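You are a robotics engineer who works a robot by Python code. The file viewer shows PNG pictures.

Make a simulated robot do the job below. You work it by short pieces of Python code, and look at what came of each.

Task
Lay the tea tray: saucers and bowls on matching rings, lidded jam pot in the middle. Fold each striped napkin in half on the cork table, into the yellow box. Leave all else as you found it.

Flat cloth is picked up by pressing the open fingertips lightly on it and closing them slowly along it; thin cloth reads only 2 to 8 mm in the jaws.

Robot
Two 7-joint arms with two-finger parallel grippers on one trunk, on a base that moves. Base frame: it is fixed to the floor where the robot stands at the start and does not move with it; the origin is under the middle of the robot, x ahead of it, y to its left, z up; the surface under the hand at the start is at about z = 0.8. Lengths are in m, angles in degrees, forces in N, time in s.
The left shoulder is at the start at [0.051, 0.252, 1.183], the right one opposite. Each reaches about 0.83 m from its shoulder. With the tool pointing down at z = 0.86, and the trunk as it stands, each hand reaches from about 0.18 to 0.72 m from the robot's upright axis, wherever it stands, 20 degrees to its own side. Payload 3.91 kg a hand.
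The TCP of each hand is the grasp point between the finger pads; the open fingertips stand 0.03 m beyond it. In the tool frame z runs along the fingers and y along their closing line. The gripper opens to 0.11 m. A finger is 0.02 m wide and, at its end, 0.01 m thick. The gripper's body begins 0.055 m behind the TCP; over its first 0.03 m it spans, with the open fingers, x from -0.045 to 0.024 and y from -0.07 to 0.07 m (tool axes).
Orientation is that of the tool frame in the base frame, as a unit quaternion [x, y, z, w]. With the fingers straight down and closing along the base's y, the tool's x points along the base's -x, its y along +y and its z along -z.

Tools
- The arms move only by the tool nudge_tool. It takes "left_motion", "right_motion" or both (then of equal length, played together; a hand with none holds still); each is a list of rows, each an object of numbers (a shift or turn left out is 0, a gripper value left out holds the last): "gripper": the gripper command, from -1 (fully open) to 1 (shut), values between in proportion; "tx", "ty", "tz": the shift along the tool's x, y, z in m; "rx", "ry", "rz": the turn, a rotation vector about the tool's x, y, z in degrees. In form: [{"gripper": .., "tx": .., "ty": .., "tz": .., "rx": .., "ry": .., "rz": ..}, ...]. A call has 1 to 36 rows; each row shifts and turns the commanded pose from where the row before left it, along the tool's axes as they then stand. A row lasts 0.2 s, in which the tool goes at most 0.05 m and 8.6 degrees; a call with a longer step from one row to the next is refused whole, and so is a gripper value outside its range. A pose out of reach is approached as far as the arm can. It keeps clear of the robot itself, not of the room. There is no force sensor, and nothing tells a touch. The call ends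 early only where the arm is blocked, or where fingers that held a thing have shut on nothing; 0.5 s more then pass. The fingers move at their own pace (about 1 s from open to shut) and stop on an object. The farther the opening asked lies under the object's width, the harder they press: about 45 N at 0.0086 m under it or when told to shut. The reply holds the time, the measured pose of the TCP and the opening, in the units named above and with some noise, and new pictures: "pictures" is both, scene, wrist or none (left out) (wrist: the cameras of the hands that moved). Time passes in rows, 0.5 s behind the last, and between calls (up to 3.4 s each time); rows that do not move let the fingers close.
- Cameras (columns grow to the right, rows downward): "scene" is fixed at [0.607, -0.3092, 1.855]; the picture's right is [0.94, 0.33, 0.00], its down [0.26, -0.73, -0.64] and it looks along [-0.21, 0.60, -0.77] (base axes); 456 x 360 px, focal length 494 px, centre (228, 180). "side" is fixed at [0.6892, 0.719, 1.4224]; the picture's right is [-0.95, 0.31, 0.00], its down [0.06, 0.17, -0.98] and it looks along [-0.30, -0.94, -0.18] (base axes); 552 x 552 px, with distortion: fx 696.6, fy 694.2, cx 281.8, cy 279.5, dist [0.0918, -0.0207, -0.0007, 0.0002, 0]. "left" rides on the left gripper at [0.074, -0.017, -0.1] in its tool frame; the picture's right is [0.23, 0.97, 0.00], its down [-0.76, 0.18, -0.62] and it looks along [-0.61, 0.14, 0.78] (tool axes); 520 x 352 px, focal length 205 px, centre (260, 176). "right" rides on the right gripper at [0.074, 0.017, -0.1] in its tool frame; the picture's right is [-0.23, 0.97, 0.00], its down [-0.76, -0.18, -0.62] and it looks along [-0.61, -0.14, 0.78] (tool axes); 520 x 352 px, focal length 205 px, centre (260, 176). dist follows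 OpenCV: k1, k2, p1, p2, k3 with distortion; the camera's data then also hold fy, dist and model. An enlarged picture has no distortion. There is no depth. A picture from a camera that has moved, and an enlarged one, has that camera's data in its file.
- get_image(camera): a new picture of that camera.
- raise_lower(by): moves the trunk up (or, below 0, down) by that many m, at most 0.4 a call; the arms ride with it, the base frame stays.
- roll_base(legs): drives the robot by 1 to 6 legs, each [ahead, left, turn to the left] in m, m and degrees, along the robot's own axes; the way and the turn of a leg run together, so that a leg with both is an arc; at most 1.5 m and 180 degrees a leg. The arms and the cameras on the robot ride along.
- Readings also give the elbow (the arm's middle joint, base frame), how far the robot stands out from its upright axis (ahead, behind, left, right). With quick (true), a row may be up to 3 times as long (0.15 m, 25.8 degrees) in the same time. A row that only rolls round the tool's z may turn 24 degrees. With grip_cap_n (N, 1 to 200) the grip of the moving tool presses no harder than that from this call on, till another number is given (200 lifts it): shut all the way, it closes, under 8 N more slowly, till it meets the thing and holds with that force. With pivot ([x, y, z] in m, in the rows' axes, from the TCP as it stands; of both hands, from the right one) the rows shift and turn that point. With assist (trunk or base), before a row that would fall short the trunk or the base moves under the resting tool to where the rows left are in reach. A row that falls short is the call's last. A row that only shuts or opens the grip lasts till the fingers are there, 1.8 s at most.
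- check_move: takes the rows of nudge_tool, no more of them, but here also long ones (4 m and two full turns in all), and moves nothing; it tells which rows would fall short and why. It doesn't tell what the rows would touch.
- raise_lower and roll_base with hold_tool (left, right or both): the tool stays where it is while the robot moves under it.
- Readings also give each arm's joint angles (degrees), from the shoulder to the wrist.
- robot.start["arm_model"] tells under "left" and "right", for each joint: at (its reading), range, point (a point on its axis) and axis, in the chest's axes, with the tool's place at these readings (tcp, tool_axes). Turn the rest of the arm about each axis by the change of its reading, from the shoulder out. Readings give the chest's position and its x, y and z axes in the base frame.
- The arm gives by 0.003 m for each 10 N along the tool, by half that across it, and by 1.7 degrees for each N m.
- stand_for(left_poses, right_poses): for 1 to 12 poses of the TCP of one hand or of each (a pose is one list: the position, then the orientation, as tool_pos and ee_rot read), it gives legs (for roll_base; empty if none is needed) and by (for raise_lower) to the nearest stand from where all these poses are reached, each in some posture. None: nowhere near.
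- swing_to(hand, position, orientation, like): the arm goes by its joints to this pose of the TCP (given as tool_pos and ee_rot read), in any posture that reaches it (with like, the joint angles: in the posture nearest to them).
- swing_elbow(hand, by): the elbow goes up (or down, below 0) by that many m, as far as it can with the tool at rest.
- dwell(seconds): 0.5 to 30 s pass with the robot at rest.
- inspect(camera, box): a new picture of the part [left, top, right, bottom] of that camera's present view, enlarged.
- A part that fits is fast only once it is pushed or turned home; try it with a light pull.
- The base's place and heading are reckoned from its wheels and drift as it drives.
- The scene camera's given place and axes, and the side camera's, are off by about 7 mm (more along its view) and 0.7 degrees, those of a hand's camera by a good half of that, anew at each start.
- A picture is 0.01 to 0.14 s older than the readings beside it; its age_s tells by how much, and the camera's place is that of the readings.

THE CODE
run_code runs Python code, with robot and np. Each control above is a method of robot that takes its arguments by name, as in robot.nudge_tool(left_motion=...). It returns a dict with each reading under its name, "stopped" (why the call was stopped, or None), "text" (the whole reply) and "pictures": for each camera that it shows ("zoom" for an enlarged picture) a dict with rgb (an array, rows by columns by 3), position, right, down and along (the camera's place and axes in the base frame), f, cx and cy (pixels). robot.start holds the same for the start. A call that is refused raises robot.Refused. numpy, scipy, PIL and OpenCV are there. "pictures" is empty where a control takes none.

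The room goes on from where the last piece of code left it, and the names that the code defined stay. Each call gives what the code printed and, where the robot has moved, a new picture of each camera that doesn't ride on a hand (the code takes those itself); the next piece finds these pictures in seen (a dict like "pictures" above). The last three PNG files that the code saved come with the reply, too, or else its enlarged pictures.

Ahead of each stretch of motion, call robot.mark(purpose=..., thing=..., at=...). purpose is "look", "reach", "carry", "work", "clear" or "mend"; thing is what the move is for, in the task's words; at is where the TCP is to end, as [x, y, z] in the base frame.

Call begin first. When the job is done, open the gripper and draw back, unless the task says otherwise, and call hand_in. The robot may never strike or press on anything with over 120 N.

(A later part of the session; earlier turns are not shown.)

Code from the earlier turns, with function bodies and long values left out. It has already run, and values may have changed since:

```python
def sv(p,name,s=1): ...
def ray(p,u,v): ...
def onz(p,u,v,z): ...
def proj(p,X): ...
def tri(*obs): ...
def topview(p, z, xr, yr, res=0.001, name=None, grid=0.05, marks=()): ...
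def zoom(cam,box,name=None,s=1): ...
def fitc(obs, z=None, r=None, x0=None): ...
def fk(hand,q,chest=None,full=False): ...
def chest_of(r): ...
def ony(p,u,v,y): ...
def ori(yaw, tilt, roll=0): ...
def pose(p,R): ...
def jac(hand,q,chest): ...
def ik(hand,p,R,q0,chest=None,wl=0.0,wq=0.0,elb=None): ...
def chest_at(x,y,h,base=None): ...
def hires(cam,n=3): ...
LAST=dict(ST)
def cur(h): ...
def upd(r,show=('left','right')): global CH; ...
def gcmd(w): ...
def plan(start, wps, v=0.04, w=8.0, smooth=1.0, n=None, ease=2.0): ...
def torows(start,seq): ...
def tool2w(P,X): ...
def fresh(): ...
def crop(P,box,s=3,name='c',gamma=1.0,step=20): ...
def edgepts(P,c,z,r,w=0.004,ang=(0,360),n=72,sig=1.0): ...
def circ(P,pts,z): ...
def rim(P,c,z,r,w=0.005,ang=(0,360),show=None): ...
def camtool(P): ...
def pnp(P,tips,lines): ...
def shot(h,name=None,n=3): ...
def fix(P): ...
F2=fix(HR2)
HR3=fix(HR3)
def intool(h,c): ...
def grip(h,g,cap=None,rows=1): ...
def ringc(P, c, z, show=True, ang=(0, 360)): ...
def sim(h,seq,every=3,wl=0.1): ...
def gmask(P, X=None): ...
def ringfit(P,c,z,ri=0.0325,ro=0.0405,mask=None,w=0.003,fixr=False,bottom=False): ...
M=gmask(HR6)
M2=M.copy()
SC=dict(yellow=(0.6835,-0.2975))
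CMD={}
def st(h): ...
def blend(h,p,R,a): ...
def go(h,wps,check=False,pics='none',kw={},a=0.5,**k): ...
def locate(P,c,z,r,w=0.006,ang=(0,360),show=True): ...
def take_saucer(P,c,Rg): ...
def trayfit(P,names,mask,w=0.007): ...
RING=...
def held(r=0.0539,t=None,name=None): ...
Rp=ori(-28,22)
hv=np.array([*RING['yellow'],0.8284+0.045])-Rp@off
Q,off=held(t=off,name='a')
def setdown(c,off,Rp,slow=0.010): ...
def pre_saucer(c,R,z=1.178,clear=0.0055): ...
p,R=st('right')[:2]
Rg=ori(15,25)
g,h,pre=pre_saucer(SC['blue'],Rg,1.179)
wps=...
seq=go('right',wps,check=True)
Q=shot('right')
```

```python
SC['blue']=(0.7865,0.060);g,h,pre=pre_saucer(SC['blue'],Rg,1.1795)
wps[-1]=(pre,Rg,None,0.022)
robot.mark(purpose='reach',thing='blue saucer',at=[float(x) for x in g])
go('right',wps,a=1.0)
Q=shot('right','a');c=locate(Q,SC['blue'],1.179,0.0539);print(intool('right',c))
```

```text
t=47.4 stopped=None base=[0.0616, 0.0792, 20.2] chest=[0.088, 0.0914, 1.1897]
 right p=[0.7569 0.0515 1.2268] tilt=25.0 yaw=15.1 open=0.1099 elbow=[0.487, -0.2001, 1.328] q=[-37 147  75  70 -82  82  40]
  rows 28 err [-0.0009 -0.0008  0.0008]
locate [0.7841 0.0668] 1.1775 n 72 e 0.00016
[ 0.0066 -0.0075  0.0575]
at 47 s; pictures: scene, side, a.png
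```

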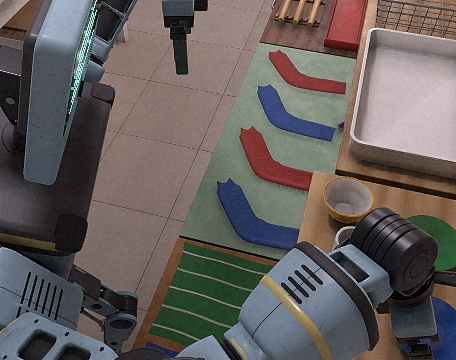

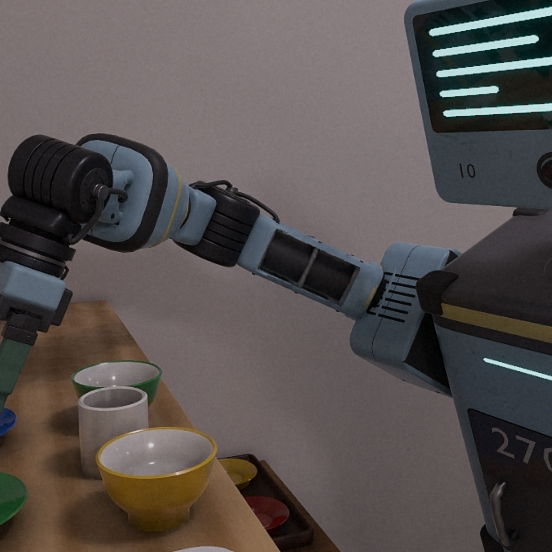

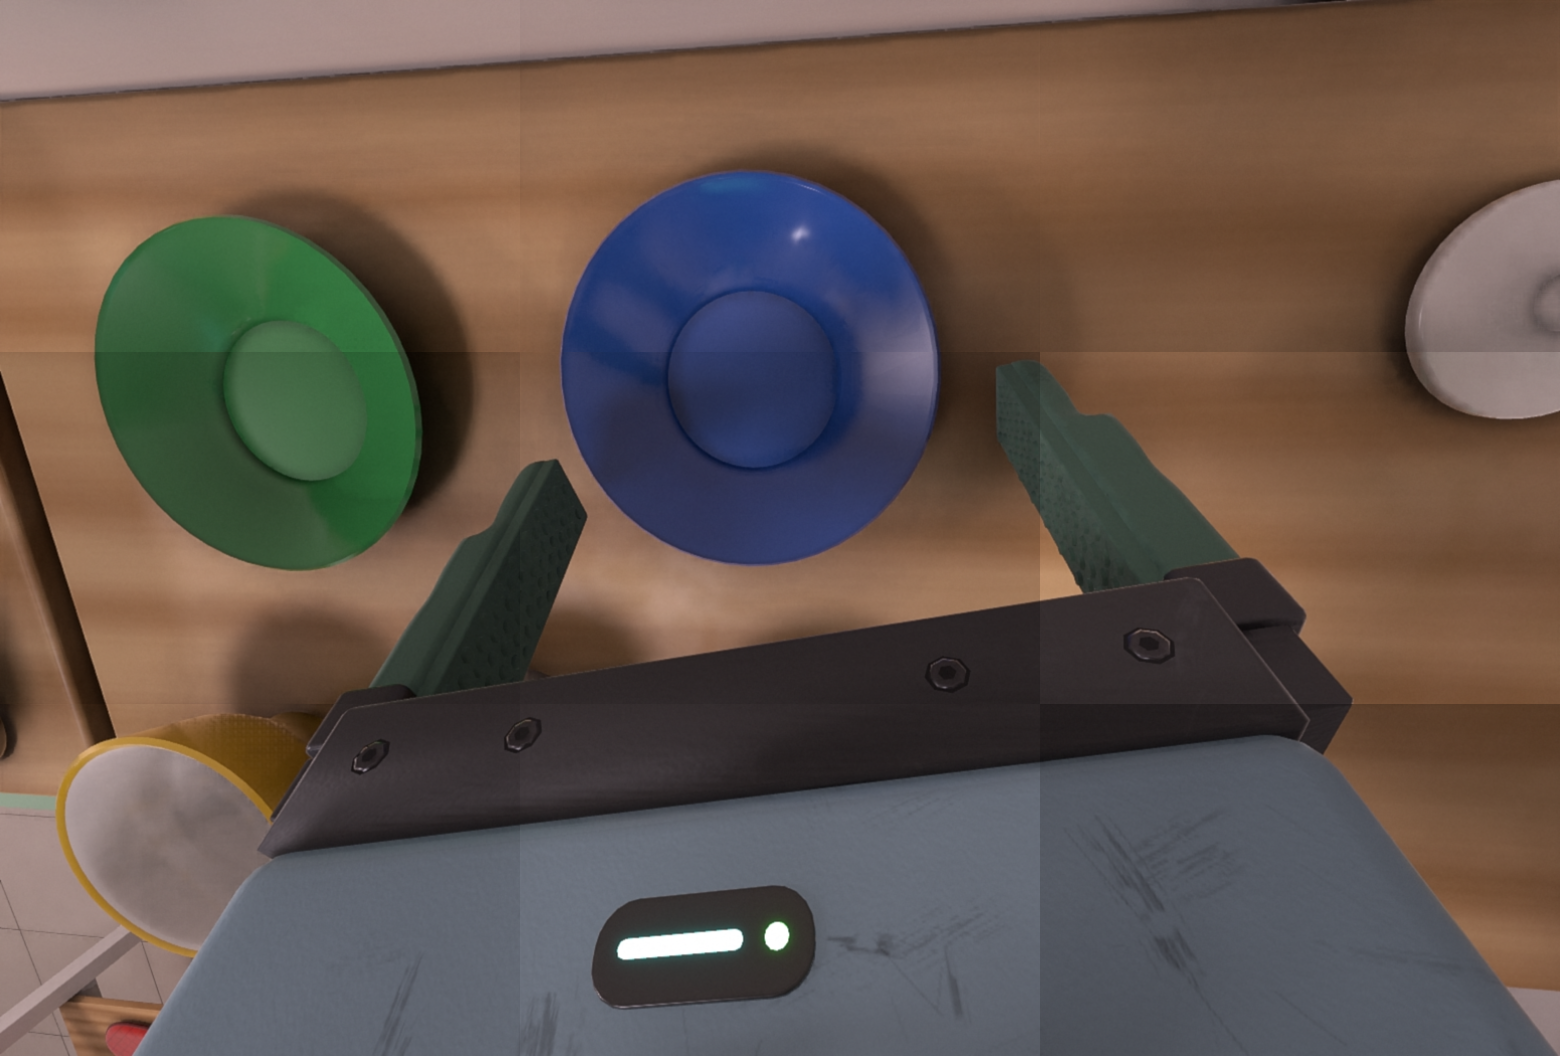

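```python
def take_saucer(P,c,Rg):
    c=locate(P,c[:2],1.179,0.0539);g,h,pre=pre_saucer(c,Rg,c[2]);CMD['right']=cur('right')
    go('right',[(pre-[0,0,0.006],Rg,None,0.008),(g-0.022*h+[0,0,0.001],Rg,None,0.012),(g,Rg,None,0.006)],ease=1.6)
    Q=shot('right','a');c2=locate(Q,c[:2],c[2],0.0539);t=intool('right',c2);print('moved',c2-c,'in tool',t)
    if not(abs(t[0])<0.003 and 0.013<t[2]<0.0195): return Q,None
    grip('right',1.0,cap=25);Q,o1=held(t=t)
    go('right',[(st('right')[0]+[0,0,0.012],Rg,None,0.006)],ease=1.6)
    return held(t=o1,name='a')
Q,off=take_saucer(Q,c,Rg)
```

```text
locate [0.7841 0.0667] 1.1775 n 72 e 0.00016
t=49.2 stopped=None base=[0.0617, 0.0792, 20.2] chest=[0.0878, 0.0914, 1.1904]
 right p=[0.7705 0.061  1.195 ] tilt=25.1 yaw=14.6 open=0.1099 elbow=[0.504, -0.1921, 1.2912] q=[-46 147  85  69 -92  84  41]
  rows 9 err [-0.0062 -0.0037  0.001 ]
locate [0.785 0.067] 1.1787 n 64 e 0.00008
moved [0.0009 0.0002 0.0012] in tool [ 0.0072 -0.0021  0.0214]
at 49 s; pictures: scene, side, a.png
```

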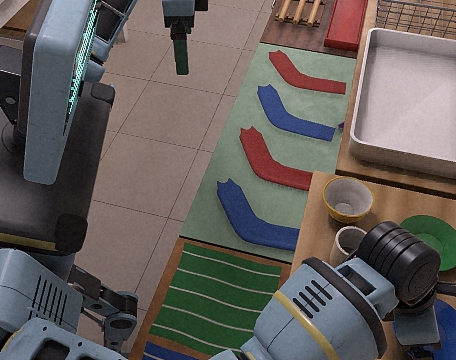

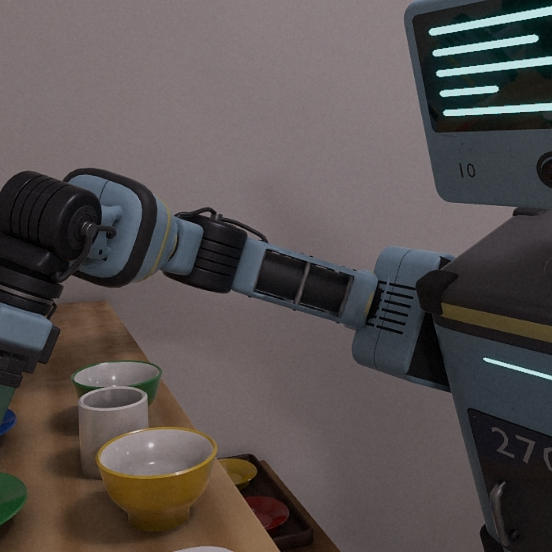

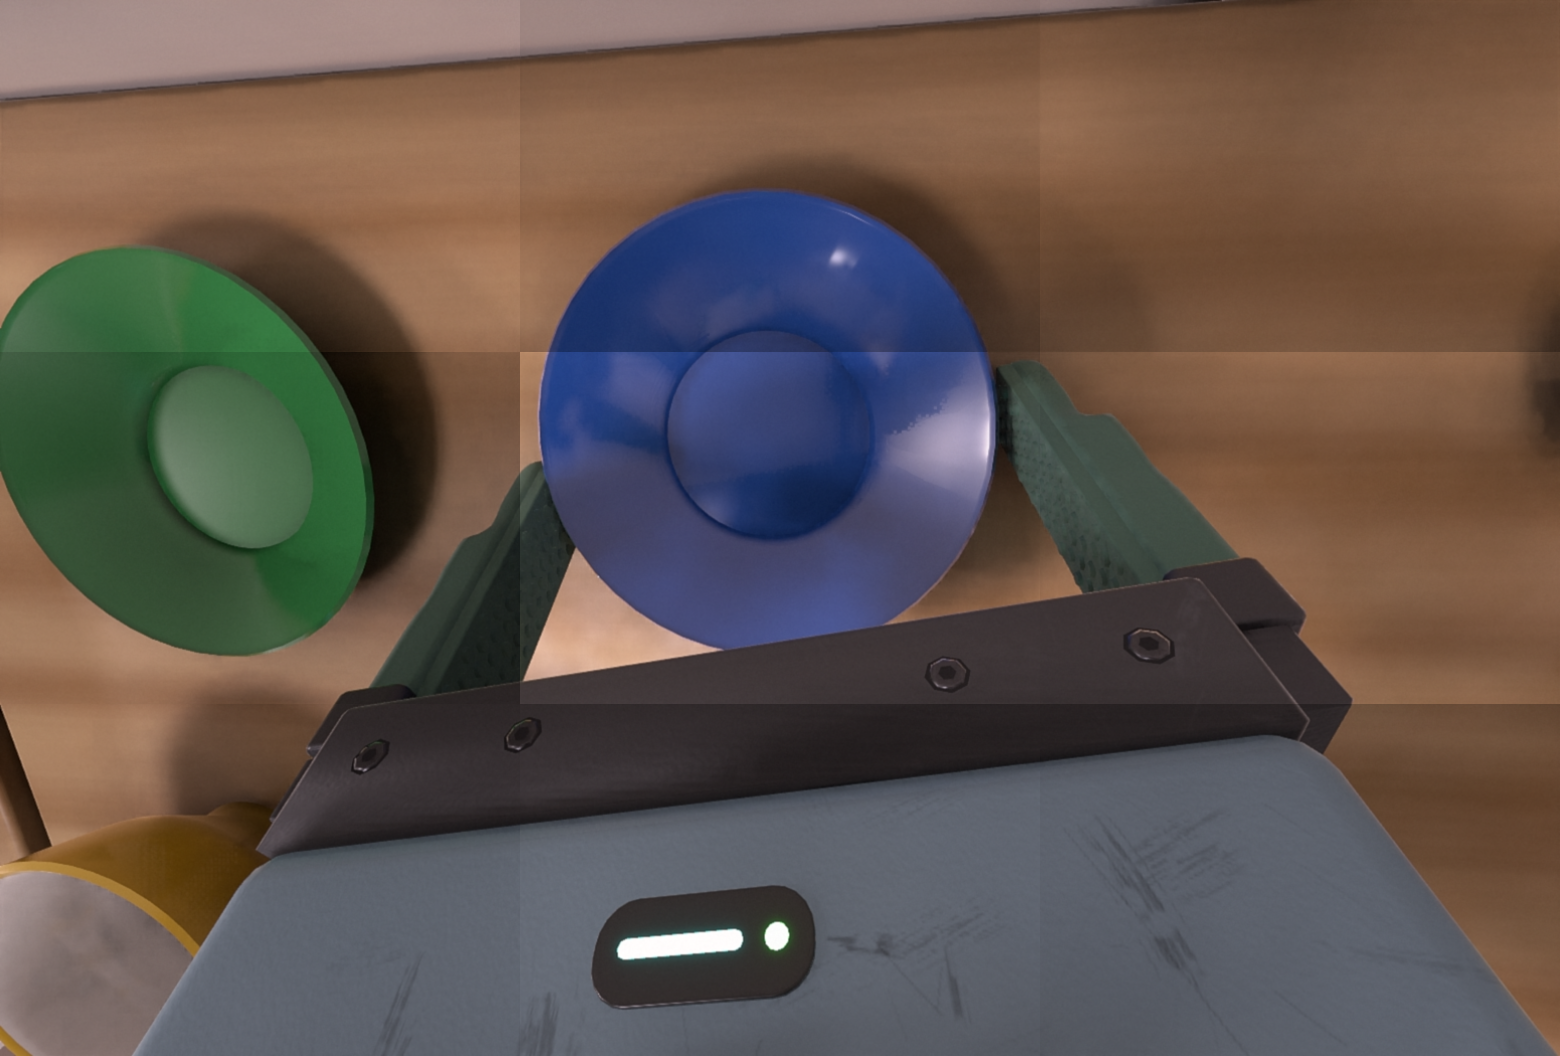

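```python
g_old,_,_=pre_saucer(c,Rg,c[2]);print(g_old)
print(robot.check_move(right_motion=[dict(tz=0.0)])['text'])
c2=np.array([0.785,0.067,1.1787])
CMD['right']=(g_old,Rg)
for yaw in (22,27,32):
    Rn=ori(yaw,25);g,h,pre=pre_saucer(c2,Rn,c2[2]);seq=go('right',[(g,Rn)],w=4,check=True);sim('right',seq[-1:],wl=0.3)
```

```text
[0.7767 0.0648 1.194 ]
every row is in reach
4 rows: every row is in reach
0 [0.7779 0.0641 1.1952] [-47 147  86  66 -90  82  31] 0.0006 0.2 [ 0.5054 -0.1902  1.2867]
5 rows: every row is in reach
0 [0.7781 0.0635 1.1952] [-44 147  79  65 -83  78  25] 0.0001 0.0 [ 0.5004 -0.1927  1.2998]
7 rows: every row is in reach
0 [0.7785 0.0629 1.1952] [-44 146  80  65 -82  78  19] 0.0001 0.0 [ 0.5008 -0.1954  1.2975]
at 49 s; pictures: scene, side
```

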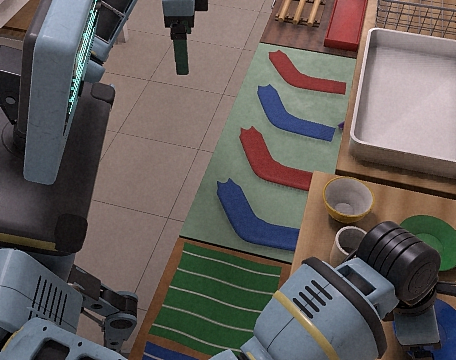

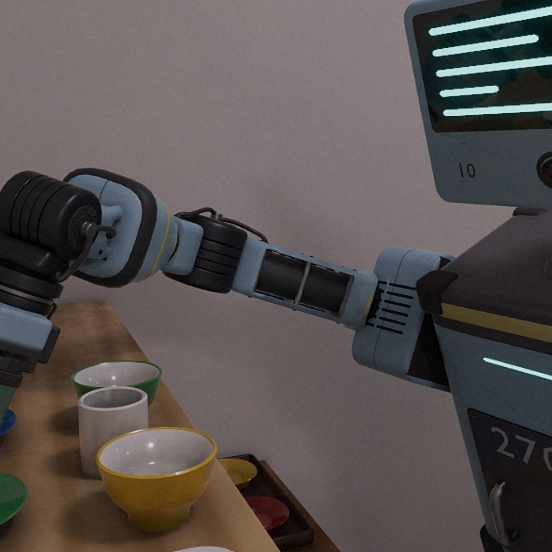

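```python
Rg=ori(30,25);g,h,pre=pre_saucer(c2,Rg,c2[2])
go('right',[(g,Rg)],w=4,a=0.0)
Q=shot('right','a');c3=locate(Q,c2[:2],c2[2],0.0539);t=intool('right',c3);print('moved',c3-c2,'in tool',t)
```

```text
t=50.6 stopped=None base=[0.0617, 0.0792, 20.2] chest=[0.088, 0.0912, 1.1904]
 right p=[0.7715 0.0591 1.1956] tilt=25.4 yaw=29.8 open=0.1099 elbow=[0.5029, -0.2041, 1.286] q=[-47 145  86  68 -87  81  24]
  rows 6 err [-0.0068 -0.0041  0.0004]
locate [0.7849 0.0668] 1.1787 n 65 e 0.00013
moved [-0.0001 -0.0002  0.    ] in tool [ 0.0067 -0.      0.0219]
at 51 s; pictures: scene, side, a.png
```

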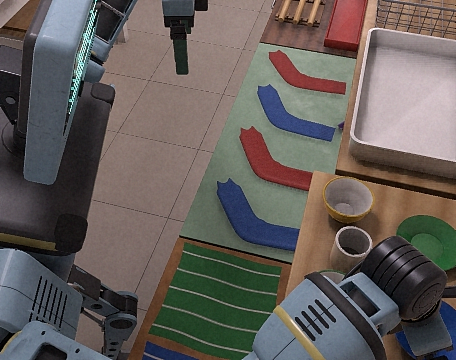

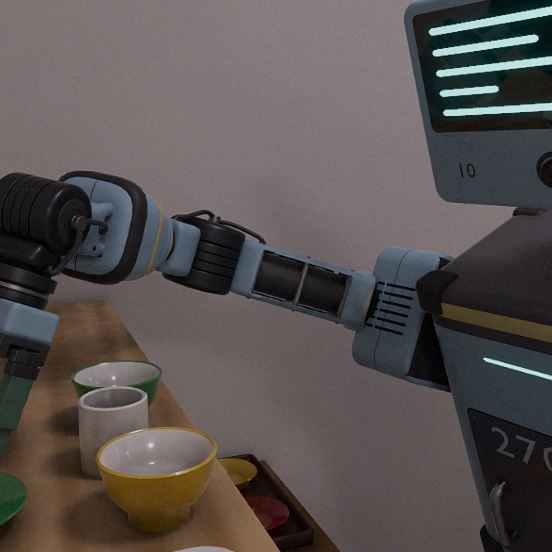

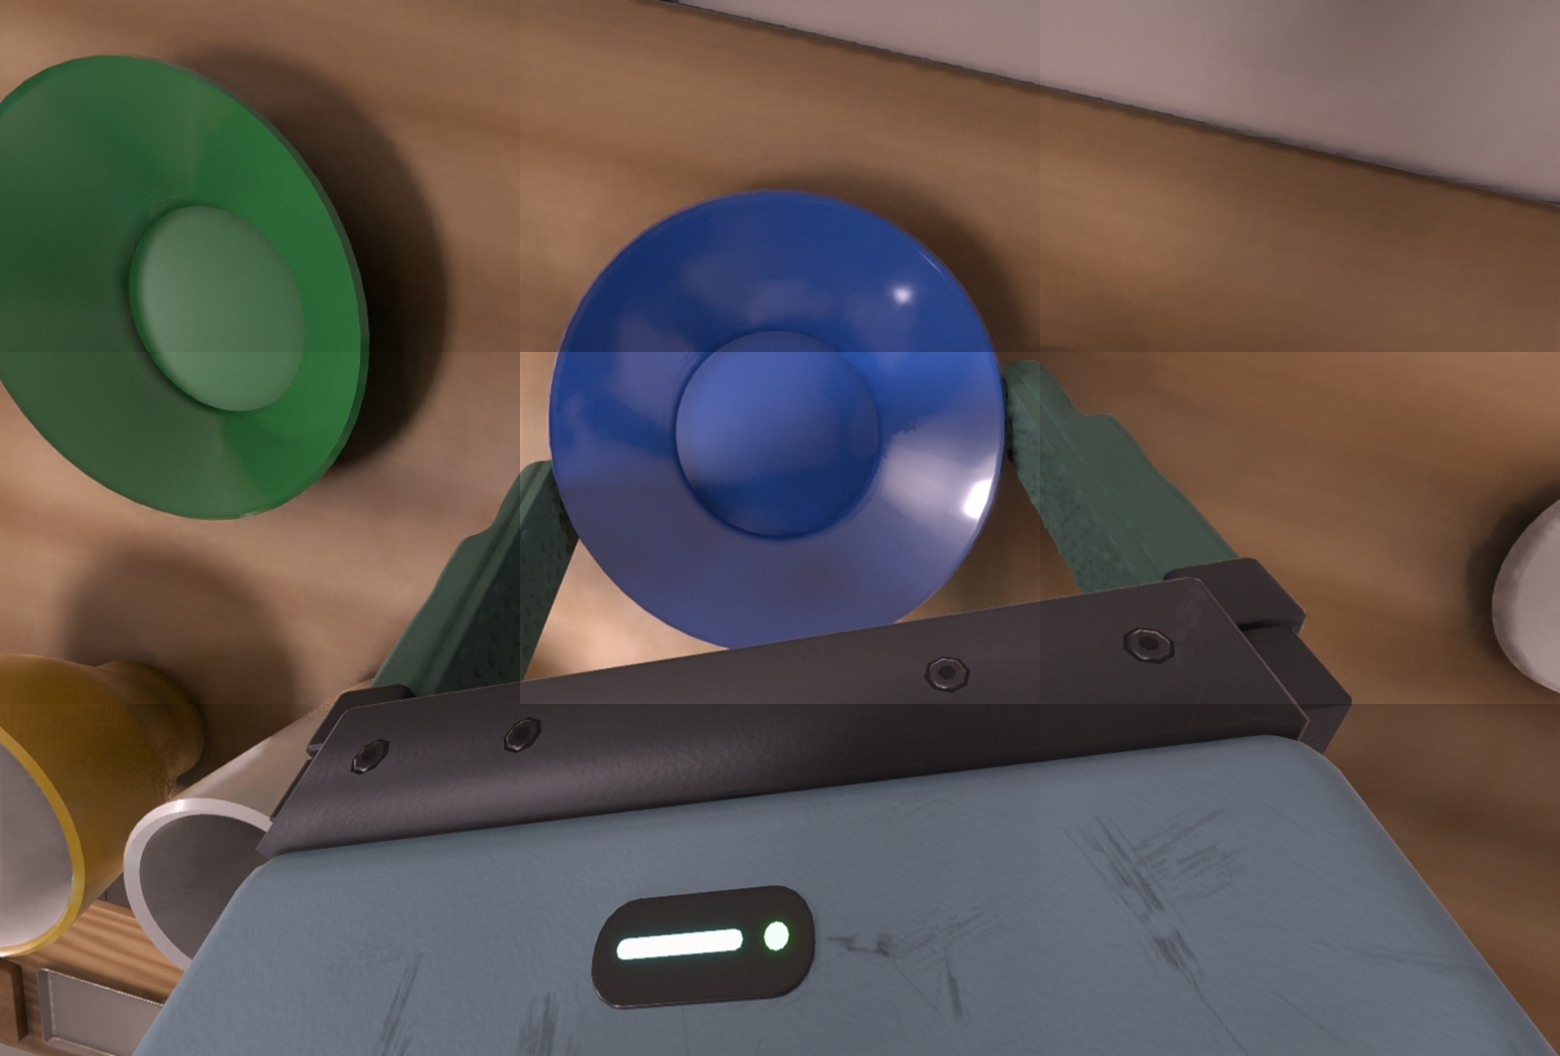

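```python
CMD['right']=cur('right');g,h,pre=pre_saucer(c3,Rg,c3[2])
r=go('right',[(g,Rg)],v=0.005,ease=1.2);print(r['text'][:200])
Q=shot('right','a');c4=locate(Q,c2[:2],c2[2],0.0539);t=intool('right',c4);print('moved',c4-c3,'in tool',t)
if abs(t[0])<0.003 and 0.013<t[2]<0.0195:
    grip('right',1.0,cap=25);Q,o1=held(t=t)
    go('right',[(st('right')[0]+[0,0,0.012],Rg,None,0.006)],ease=1.6)
    Q,off=held(t=o1,name='a')
```

```text
t=51.7 stopped=None base=[0.0617, 0.0792, 20.2] chest=[0.0879, 0.0912, 1.1904]
 right p=[0.7784 0.0628 1.1949] tilt=25.0 yaw=29.5 open=0.1099 elbow=[0.5051, -0.1941, 1.2859] q=[-47 146  86  65 -87  81  22]
  rows 3 err [ 0.0002 -0.0001 -0.0003]
time: 51.7
left_tool_pos: [0.2879, 0.3651, 1.3565]
left_ee_rot: [-0.18, 0.984, -0.001, 0.003]
left_opening: 0.1099
left_joint angles: [163.0, 40.0, -86.0, 101.2, -40.8, 114.4, -105.4]
left_elbow: [0.1
locate [0.7848 0.0669] 1.1786 n 54 e 0.00016
moved [-0.0001  0.0001 -0.0002] in tool [-0.     -0.0004  0.018 ]
t=52.3 stopped=None base=[0.0617, 0.0792, 20.2] chest=[0.088, 0.0912, 1.1904]
 right p=[0.7784 0.063  1.1948] tilt=24.8 yaw=30.0 open=0.1063 elbow=[0.5051, -0.1941, 1.2859] q=[-47 146  86  65 -86  81  22]
locate [0.7843 0.0672] 1.1788 n 59 e 0.00024
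held in tool [-0.0002 -0.0007  0.0176]
t=53.2 stopped=None base=[0.0617, 0.0792, 20.2] chest=[0.088, 0.0912, 1.1904]
 right p=[0.779  0.0616 1.2025] tilt=24.8 yaw=30.1 open=0.1063 elbow=[0.5061, -0.1921, 1.286] q=[-47 147  88  64 -87  82  21]
  rows 4 err [ 0.0007 -0.0013 -0.0045]
locate [0.785  0.0659] 1.1865 n 58 e 0.00015
held in tool [-0.     -0.0007  0.0176]
at 53 s; pictures: scene, side, a.png
```

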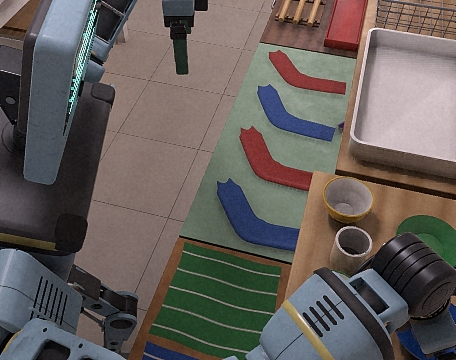

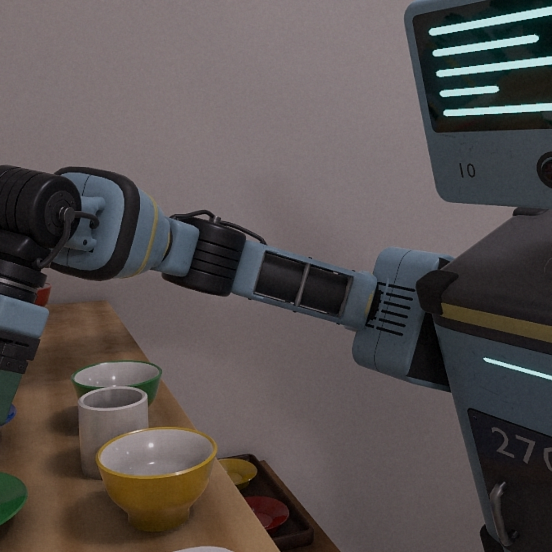

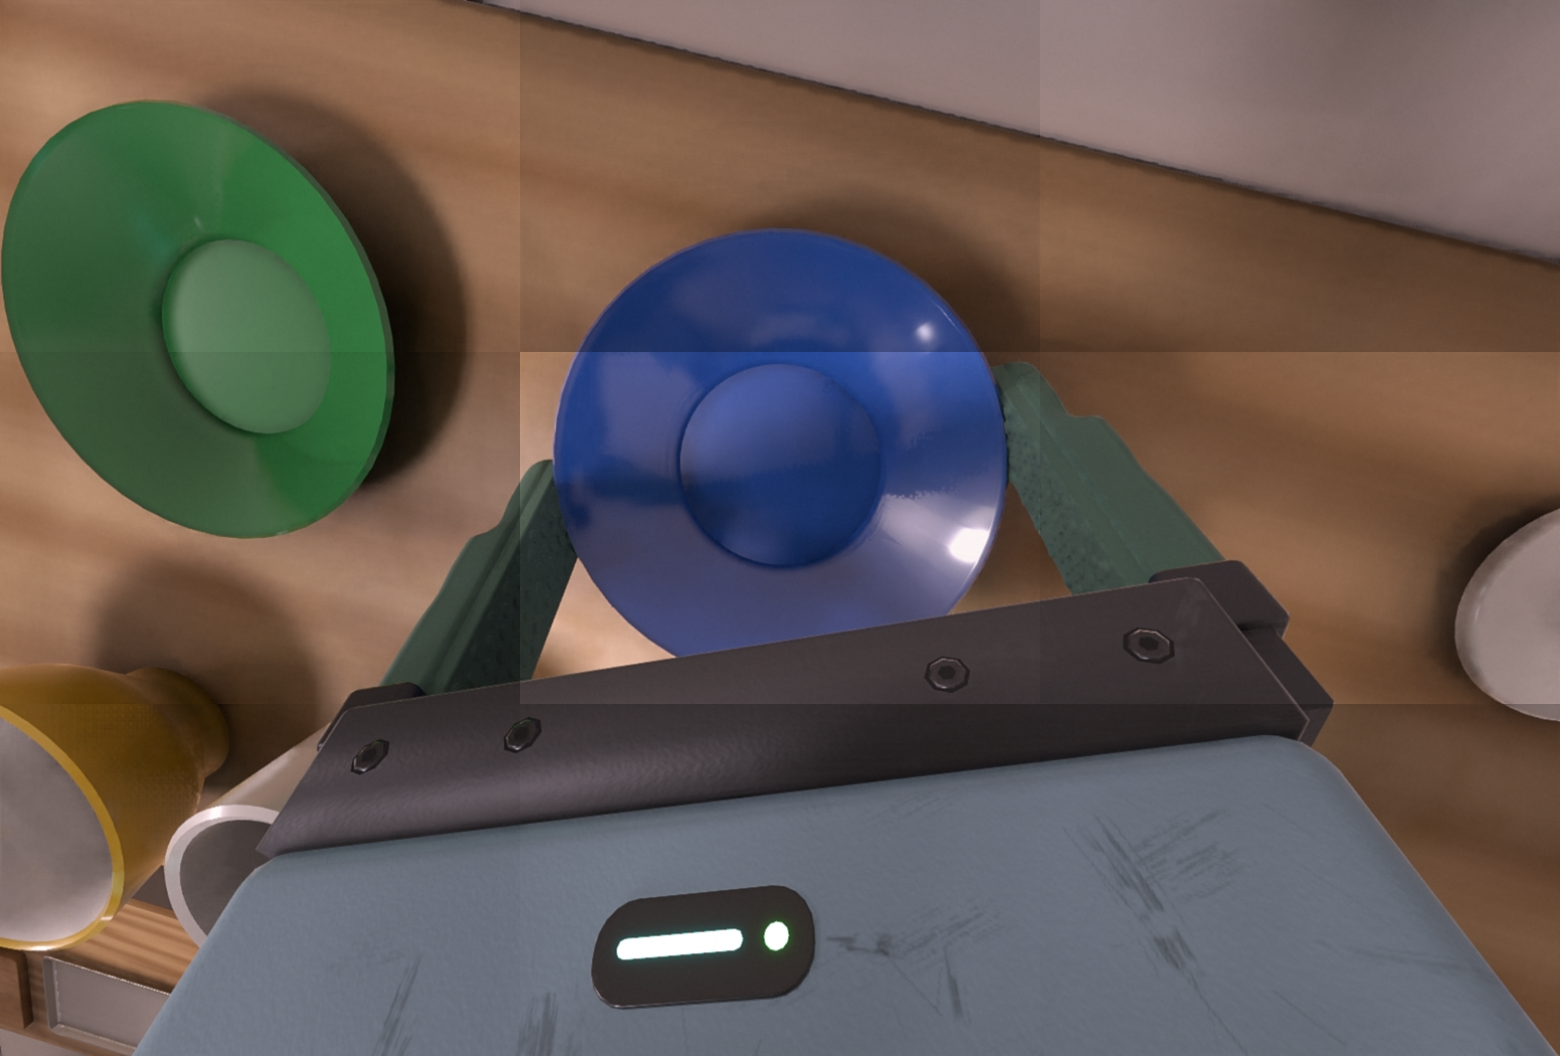

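```python
CMD['right']=cur('right');p0=cur('right')[0]
Rp=ori(-30,24.9);hh=np.array([np.cos(np.radians(-30)),np.sin(np.radians(-30)),0])
fin=np.array([*RING['blue'],0.8295])-Rp@off;hv=fin-0.085*hh+[0,0,0.045];print(hv)
wps=[((0.752,0.005,1.245),ori(26,25)),((0.66,-0.12,1.262),ori(12,25)),((0.51,-0.32,1.235),ori(-10,25)),((0.495,-0.39,1.03),ori(-24,25)),(hv,Rp)]
seq=go('right',wps,check=True,v=0.034,ease=3);sim('right',seq,4)
```

```text
[ 0.494  -0.415   0.8905]
28 rows: every row is in reach
0 [0.7784 0.0603 1.2035] [-47 147  86  64 -86  82  21] 0.0 0.0 [ 0.5041 -0.1935  1.2896]
4 [ 0.7273 -0.0285  1.2496] [-35 132  80  81 -83  87  31] 0.0 0.0 [ 0.4654 -0.2793  1.3146]
8 [ 0.6477 -0.1364  1.2595] [-21 114  75 102 -83  96  44] 0.0 0.0 [ 0.402  -0.3727  1.2969]
12 [ 0.5672 -0.2437  1.2453] [ -9  95  74 116 -87 111  49] 0.0 0.0 [ 0.3396 -0.4355  1.2279]
16 [ 0.5073 -0.3325  1.1982] [ 83 122 -36 125 -78  87  45] 0.0 0.0 [ 0.1703 -0.4578  1.2807]
20 [ 0.498  -0.376   1.0709] [ 87 128 -65 132 -95  67  53] 0.0 0.0 [ 0.1359 -0.4561  1.2721]
24 [ 0.4943 -0.4061  0.9399] [  85  122  -90  128 -119   51   69] 0.0 0.0 [ 0.1652 -0.4651  1.2509]
27 [ 0.494  -0.415   0.8905] [  85  118  -99  124 -128   47   77] 0.0 0.0 [ 0.1878 -0.4687  1.2371]
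at 53 s; pictures: scene, side
```

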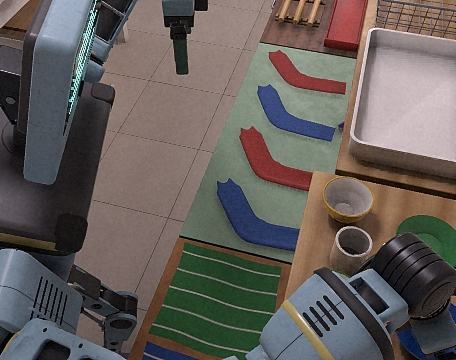

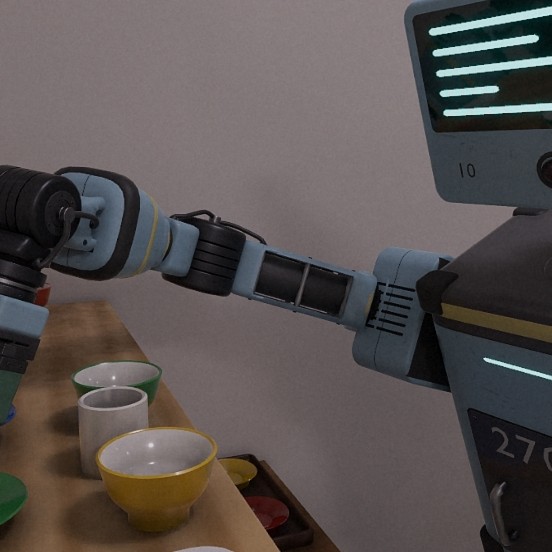

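```python
def simq(h,seq,wl=0.1,q=None):
    q=np.array(LAST[h+'_joint angles'] if q is None else q);Qs=[q];E=[];EL=[]
    for p,R,g in seq:
        q,e,er,el,wr=ik(h,p,R,q,wl=wl,wq=0.3);Qs.append(q);E.append(e);EL.append(el)
    Qs=np.array(Qs);EL=np.array(EL)
    print('max step',np.round(np.abs(np.diff(Qs,axis=0)).max(0)).astype(int),'q2 range',np.round([Qs[:,1].min(),Qs[:,1].max()]),'err %.4f'%max(E),'elbow y',np.round([EL[:,1].min(),EL[:,1].max()],3),'end',np.round(q).astype(int))
    return Qs
for zt,ya in ((1.262,12),(1.29,12),(1.29,28),(1.31,20)):
    w=[((0.745,0.0,1.245+(zt-1.262)*0.5),ori(28,25)),((0.65,-0.13,zt),ori(ya,25)),((0.51,-0.32,zt-0.025),ori(ya-20,25)),((0.495,-0.39,1.03),ori(-22,25)),(hv,Rp)]
    for wl in (0.1,0.2): print(zt,ya,wl,end=' ');simq('right',plan(st('right'),w,v=0.032,ease=3),wl)
```

```text
1.262 12 0.1 max step [46 20 49  6 10 18  5] q2 range [ 91. 147.] err 0.0027 elbow y [-0.469 -0.193] end [  87  118 -100  124 -128   47   76]
1.262 12 0.2 max step [32 20 38  6  9 18  5] q2 range [ 91. 147.] err 0.0017 elbow y [-0.468 -0.194] end [  83  118  -97  124 -128   46   78]
1.29 12 0.1 max step [53 12 52  5  6 10  5] q2 range [ 95. 147.] err 0.0005 elbow y [-0.47  -0.193] end [  89  118 -101  124 -128   48   75]
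1.29 12 0.2 max step [40 14 38  5  6 12  6] q2 range [ 96. 147.] err 0.0003 elbow y [-0.468 -0.194] end [  83  118  -98  124 -128   46   78]
1.29 28 0.1 max step [61  6 62  5  5  4  3] q2 range [ 49. 147.] err 0.0021 elbow y [-0.473 -0.193] end [ -41   49   56  124 -131   73   52]
1.29 28 0.2 max step [53 16 62  5  9 14  6] q2 range [ 93. 147.] err 0.0002 elbow y [-0.468 -0.194] end [  83  118  -98  124 -128   46   78]
1.31 20 0.1 max step [43  8 43  5  6  8  5] q2 range [ 96. 147.] err 0.0004 elbow y [-0.47  -0.193] end [  90  118 -101  124 -128   48   75]
1.31 20 0.2 max step [32 11 38  5  6  9  5] q2 range [ 96. 147.] err 0.0001 elbow y [-0.468 -0.193] end [  83  118  -98  124 -128   46   78]
at 53 s; pictures: none, as the robot has not moved
```

```python
zt,ya=1.30,18
wps=[((0.745,0.0,1.262),ori(28,25)),((0.65,-0.13,zt),ori(ya,25)),((0.51,-0.32,zt-0.025),ori(ya-20,25),None,0.028),((0.495,-0.39,1.03),ori(-22,25)),(hv,Rp)]
go('right',wps,check=True,v=0.032,ease=3)
robot.mark(purpose='carry',thing='blue saucer',at=[float(x) for x in fin])
r=go('right',wps,v=0.032,ease=3)
Q,off=held(t=off,name='a')
got=trayfit(Q,['blue','green'],M2)
```

```text
32 rows: every row is in reach
t=61.2 stopped=None base=[0.0617, 0.0792, 20.2] chest=[0.0883, 0.0912, 1.1897]
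 right p=[ 0.4926 -0.414   0.8895] tilt=25.0 yaw=-30.2 open=0.1063 elbow=[0.1759, -0.4701, 1.2198] q=[  93  119 -103  125 -128   50   74]
  rows 32 err [-0.0014  0.001  -0.001 ]
locate [ 0.499  -0.4175] 0.8738 n 64 e 0.00016
held in tool [ 0.     -0.0002  0.0173]
blue [ 0.573  -0.4636  0.0323  0.0407] 74 4e-05 d [-0.0013 -0.003 ]
green [ 0.563  -0.3023  0.0319  0.0402] 54 4e-05 d [-0.0004 -0.0029]
at 61 s; pictures: scene, side, a.png
```

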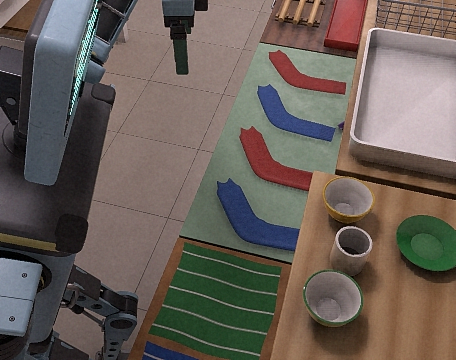

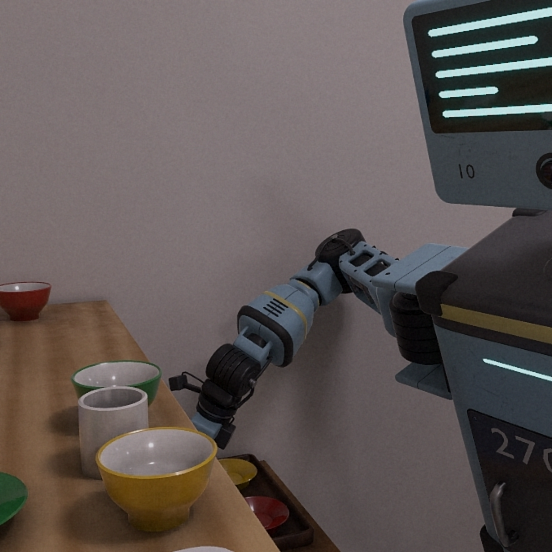

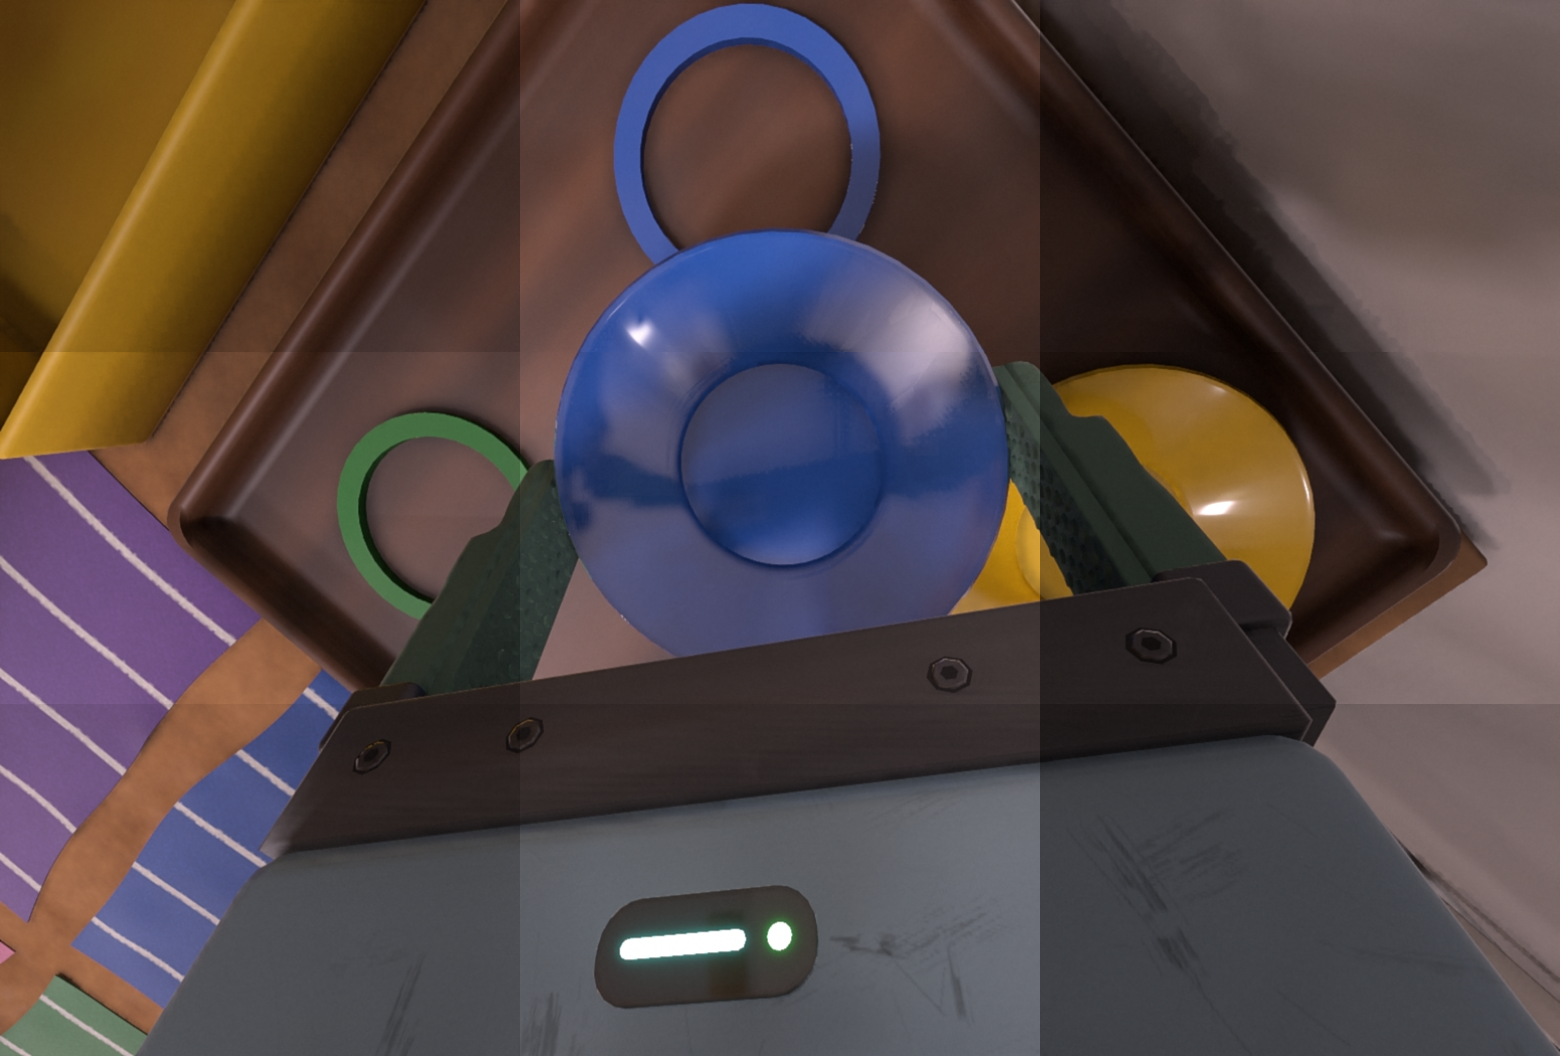

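```python
def setdown(c,off,Rp,slow=0.010,over=0.028):
    CMD['right']=cur('right')
    g=np.array(c)-Rp@off;w=[(g+[0,0,slow],Rp,None,0.014),(g,Rp,None,0.005)]
    if np.linalg.norm((g-cur('right')[0])[:2])>0.015: w=[(g+[0,0,over],Rp,None,0.025)]+w
    go('right',w,ease=1.6,a=0.0)
    return g
g=setdown([0.5728,-0.4630,0.8295],off,Rp)
Q,o2=held(t=off,name='a')
```

```text
t=63.1 stopped=None base=[0.0617, 0.0792, 20.2] chest=[0.0881, 0.0913, 1.1898]
 right p=[ 0.5669 -0.459   0.8465] tilt=25.0 yaw=-30.1 open=0.1063 elbow=[0.2509, -0.4681, 1.197] q=[  90  105 -104  103 -121   41   68]
  rows 9 err [0.0005 0.0005 0.0013]
locate [ 0.5732 -0.462 ] 0.8305 n 61 e 0.00008
held in tool [-0.0005 -0.0005  0.0174]
at 63 s; pictures: scene, side, a.png
```

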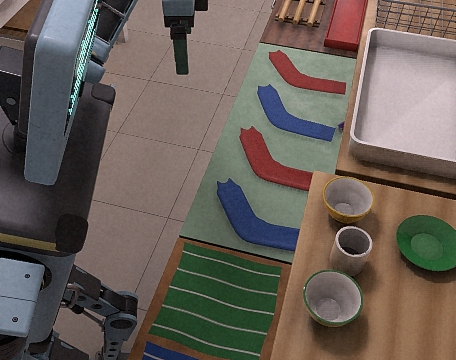

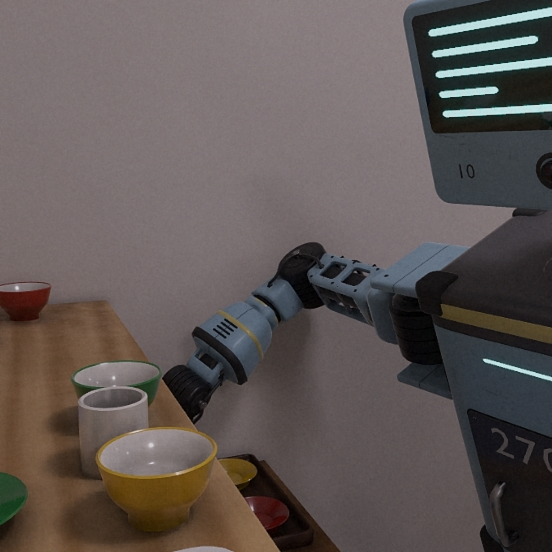

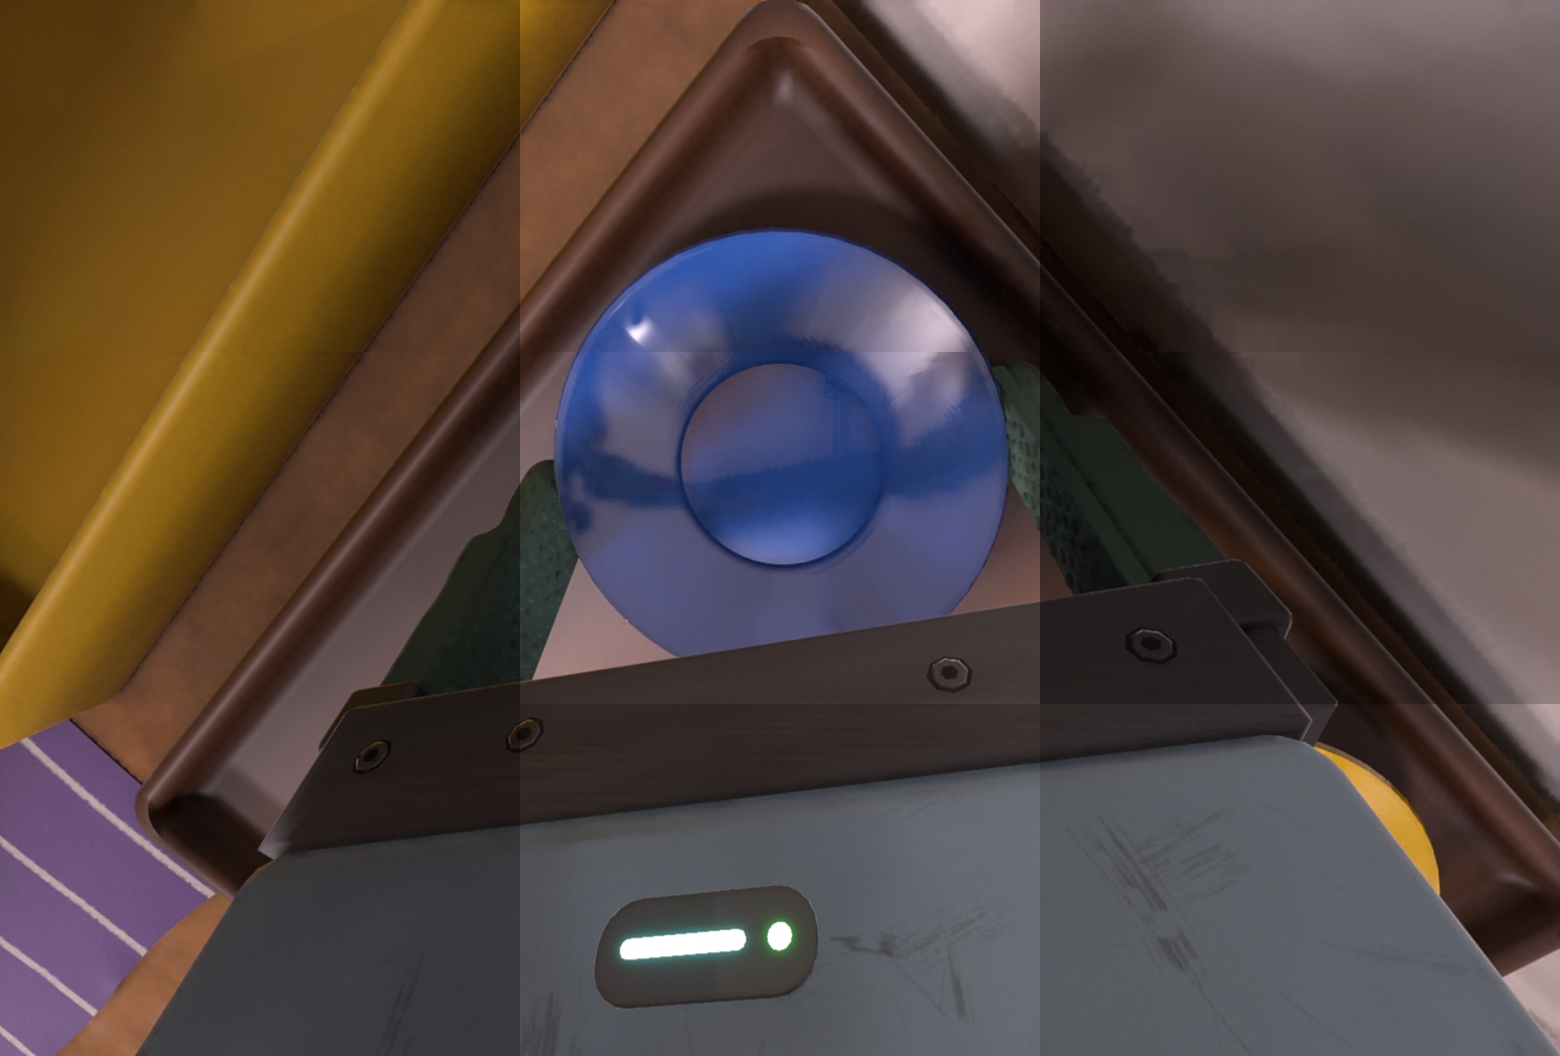

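```python
def release(h='right',g=-1.0,up=0.001):
    p,R=st(h)[:2];return go(h,[(p+[0,0,up],R,g)],ease=0,n=1,a=0.0)
robot.mark(purpose='clear',thing='blue saucer',at=[0.49,-0.41,0.95])
release()
p,R=st('right')[:2]
go('right',[(p+[0,0,0.03],R,None,0.015),((0.49,-0.405,0.96),ori(-25,25))],v=0.035)
Q=shot('right','a');locate(Q,(0.573,-0.462),0.830,0.0539);got=trayfit(Q,['green','white'],M)
HP=np.array([[sx*0.01,sy*0.065,0.034] for sx in(-1,1) for sy in(-1,1)]+[[x,sy*0.07,-0.055] for x in(-0.045,0.024) for sy in(-1,1)]+[[0.095,0.017,-0.09],[0.09,0.017,-0.125],[0.045,0,-0.235],[-0.045,0,-0.235]])
def shelf_x(y): return 0.5745-0.0585*(y-0.06)
def shelf_clear(p,R,top=1.16):
    X=p+HP@R.T;dx=shelf_x(X[:,1])-X[:,0];dz=np.maximum(X[:,2]-top,1.125-X[:,2])
    return np.where((dx>0)&(dz>0),np.hypot(dx,dz),np.maximum(dx,dz)).min()
q0=np.array(LAST['right_joint angles'])
for pt,Rt in [((0.52,-0.15,1.30),ori(5,28)),((0.56,-0.05,1.32),ori(10,28)),((0.62,0.05,1.32),ori(20,28))]:
    q1,e,er,el,wr=ik('right',np.array(pt),Rt,[150,60,-90,110,-90,100,50],wl=0.1,wq=0.3);print(np.round(q1),e,el)
    for s in np.linspace(0,1,9):
        pp,RR_,pts=fk('right',q0+(q1-q0)*s,full=True);print('  ',pp,round(shelf_clear(pp,RR_),3),pts[3])
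```

```text
t=63.7 stopped=None base=[0.0617, 0.0792, 20.2] chest=[0.0884, 0.0913, 1.1897]
 right p=[ 0.5669 -0.4588  0.8463] tilt=25.0 yaw=-30.1 open=0.1099 elbow=[0.251, -0.4679, 1.1979] q=[  90  105 -104  103 -121   41   68]
  rows 1 err [0.0005 0.0007 0.0001]
t=65.8 stopped=None base=[0.0617, 0.0792, 20.2] chest=[0.0884, 0.0911, 1.1898]
 right p=[ 0.4904 -0.4054  0.9609] tilt=25.1 yaw=-25.1 open=0.1099 elbow=[0.1409, -0.4649, 1.234] q=[  94  126  -91  130 -115   56   60]
  rows 8 err [ 0.0004 -0.0004  0.0009]
locate [ 0.5727 -0.4632] 0.8318 n 71 e 0.00006
green [ 0.5626 -0.3027  0.0321  0.0403] 73 7e-05 d [-0.0008 -0.0033]
white [ 0.4869 -0.3883  0.029   0.0375] 134 5e-05 d [-0.0013 -0.003 ]
[159.  72. -83. 120. -76. 114.  63.] 2.384537867328546e-05 [ 0.3805 -0.3976  1.2801]
   [ 0.4901 -0.4061  0.9608] 0.088 [ 0.141  -0.4651  1.2345]
   [ 0.5253 -0.3659  0.9771] 0.05 [ 0.1739 -0.4719  1.2057]
   [ 0.5545 -0.3245  1.005 ] 0.008 [ 0.211  -0.4727  1.1861]
   [ 0.5753 -0.284   1.0431] -0.003 [ 0.2499 -0.4683  1.1769]
   [ 0.586  -0.2464  1.0891] 0.001 [ 0.2879 -0.4594  1.1786]
   [ 0.5857 -0.2133  1.1405] -0.0 [ 0.3222 -0.447   1.1909]
   [ 0.5742 -0.1858  1.1945] -0.001 [ 0.3505 -0.432   1.2131]
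   [ 0.552  -0.1647  1.2484] 0.058 [ 0.3705 -0.4152  1.2435]
   [ 0.52 -0.15  1.3 ] 0.12 [ 0.3805 -0.3976  1.2801]
[156.  55. -86. 109. -78. 107.  64.] 1.3852142493769099e-05 [ 0.425  -0.3274  1.3312]
   [ 0.4901 -0.4061  0.9608] 0.088 [ 0.141  -0.4651  1.2345]
   [ 0.5356 -0.361   0.972 ] 0.045 [ 0.186  -0.4725  1.2044]
   [ 0.5753 -0.3119  0.9976] 0.003 [ 0.2352 -0.4705  1.1859]
   [ 0.6058 -0.2612  1.0361] -0.01 [ 0.2852 -0.4602  1.1806]
   [ 0.6245 -0.211   1.0852] -0.005 [ 0.3323 -0.4426  1.189 ]
   [ 0.6295 -0.1635  1.1418] -0.002 [ 0.3727 -0.4192  1.2104]
   [ 0.6201 -0.1201  1.2022] -0.003 [ 0.4032 -0.3913  1.2432]
   [ 0.5966 -0.0821  1.2627] 0.062 [ 0.4212 -0.3603  1.2846]
   [ 0.56 -0.05  1.32] 0.125 [ 0.425  -0.3274  1.3312]
[149.  40. -87.  92. -83.  99.  53.] 2.015510940703263e-05 [ 0.4631 -0.2455  1.3472]
   [ 0.4901 -0.4061  0.9608] 0.088 [ 0.141  -0.4651  1.2345]
   [ 0.5469 -0.363   0.9671] 0.036 [ 0.197  -0.4725  1.2041]
   [ 0.5989 -0.3113  0.9887] -0.011 [ 0.2568 -0.467   1.1863]
   [ 0.6418 -0.2532  1.0249] -0.016 [ 0.316  -0.4496  1.1828]
   [ 0.6718 -0.1912  1.0738] -0.015 [ 0.3703 -0.4218  1.1942]
   [ 0.6857 -0.1276  1.1321] -0.009 [ 0.4153 -0.3855  1.2192]
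   [ 0.6818 -0.0649  1.1958] -0.008 [ 0.4473 -0.3427  1.2555]
   [ 0.6596 -0.0051  1.26  ] 0.06 [ 0.4637 -0.2953  1.2996]
   [0.62 0.05 1.32] 0.125 [ 0.4631 -0.2455  1.3472]
at 66 s; pictures: scene, side, a.png
```

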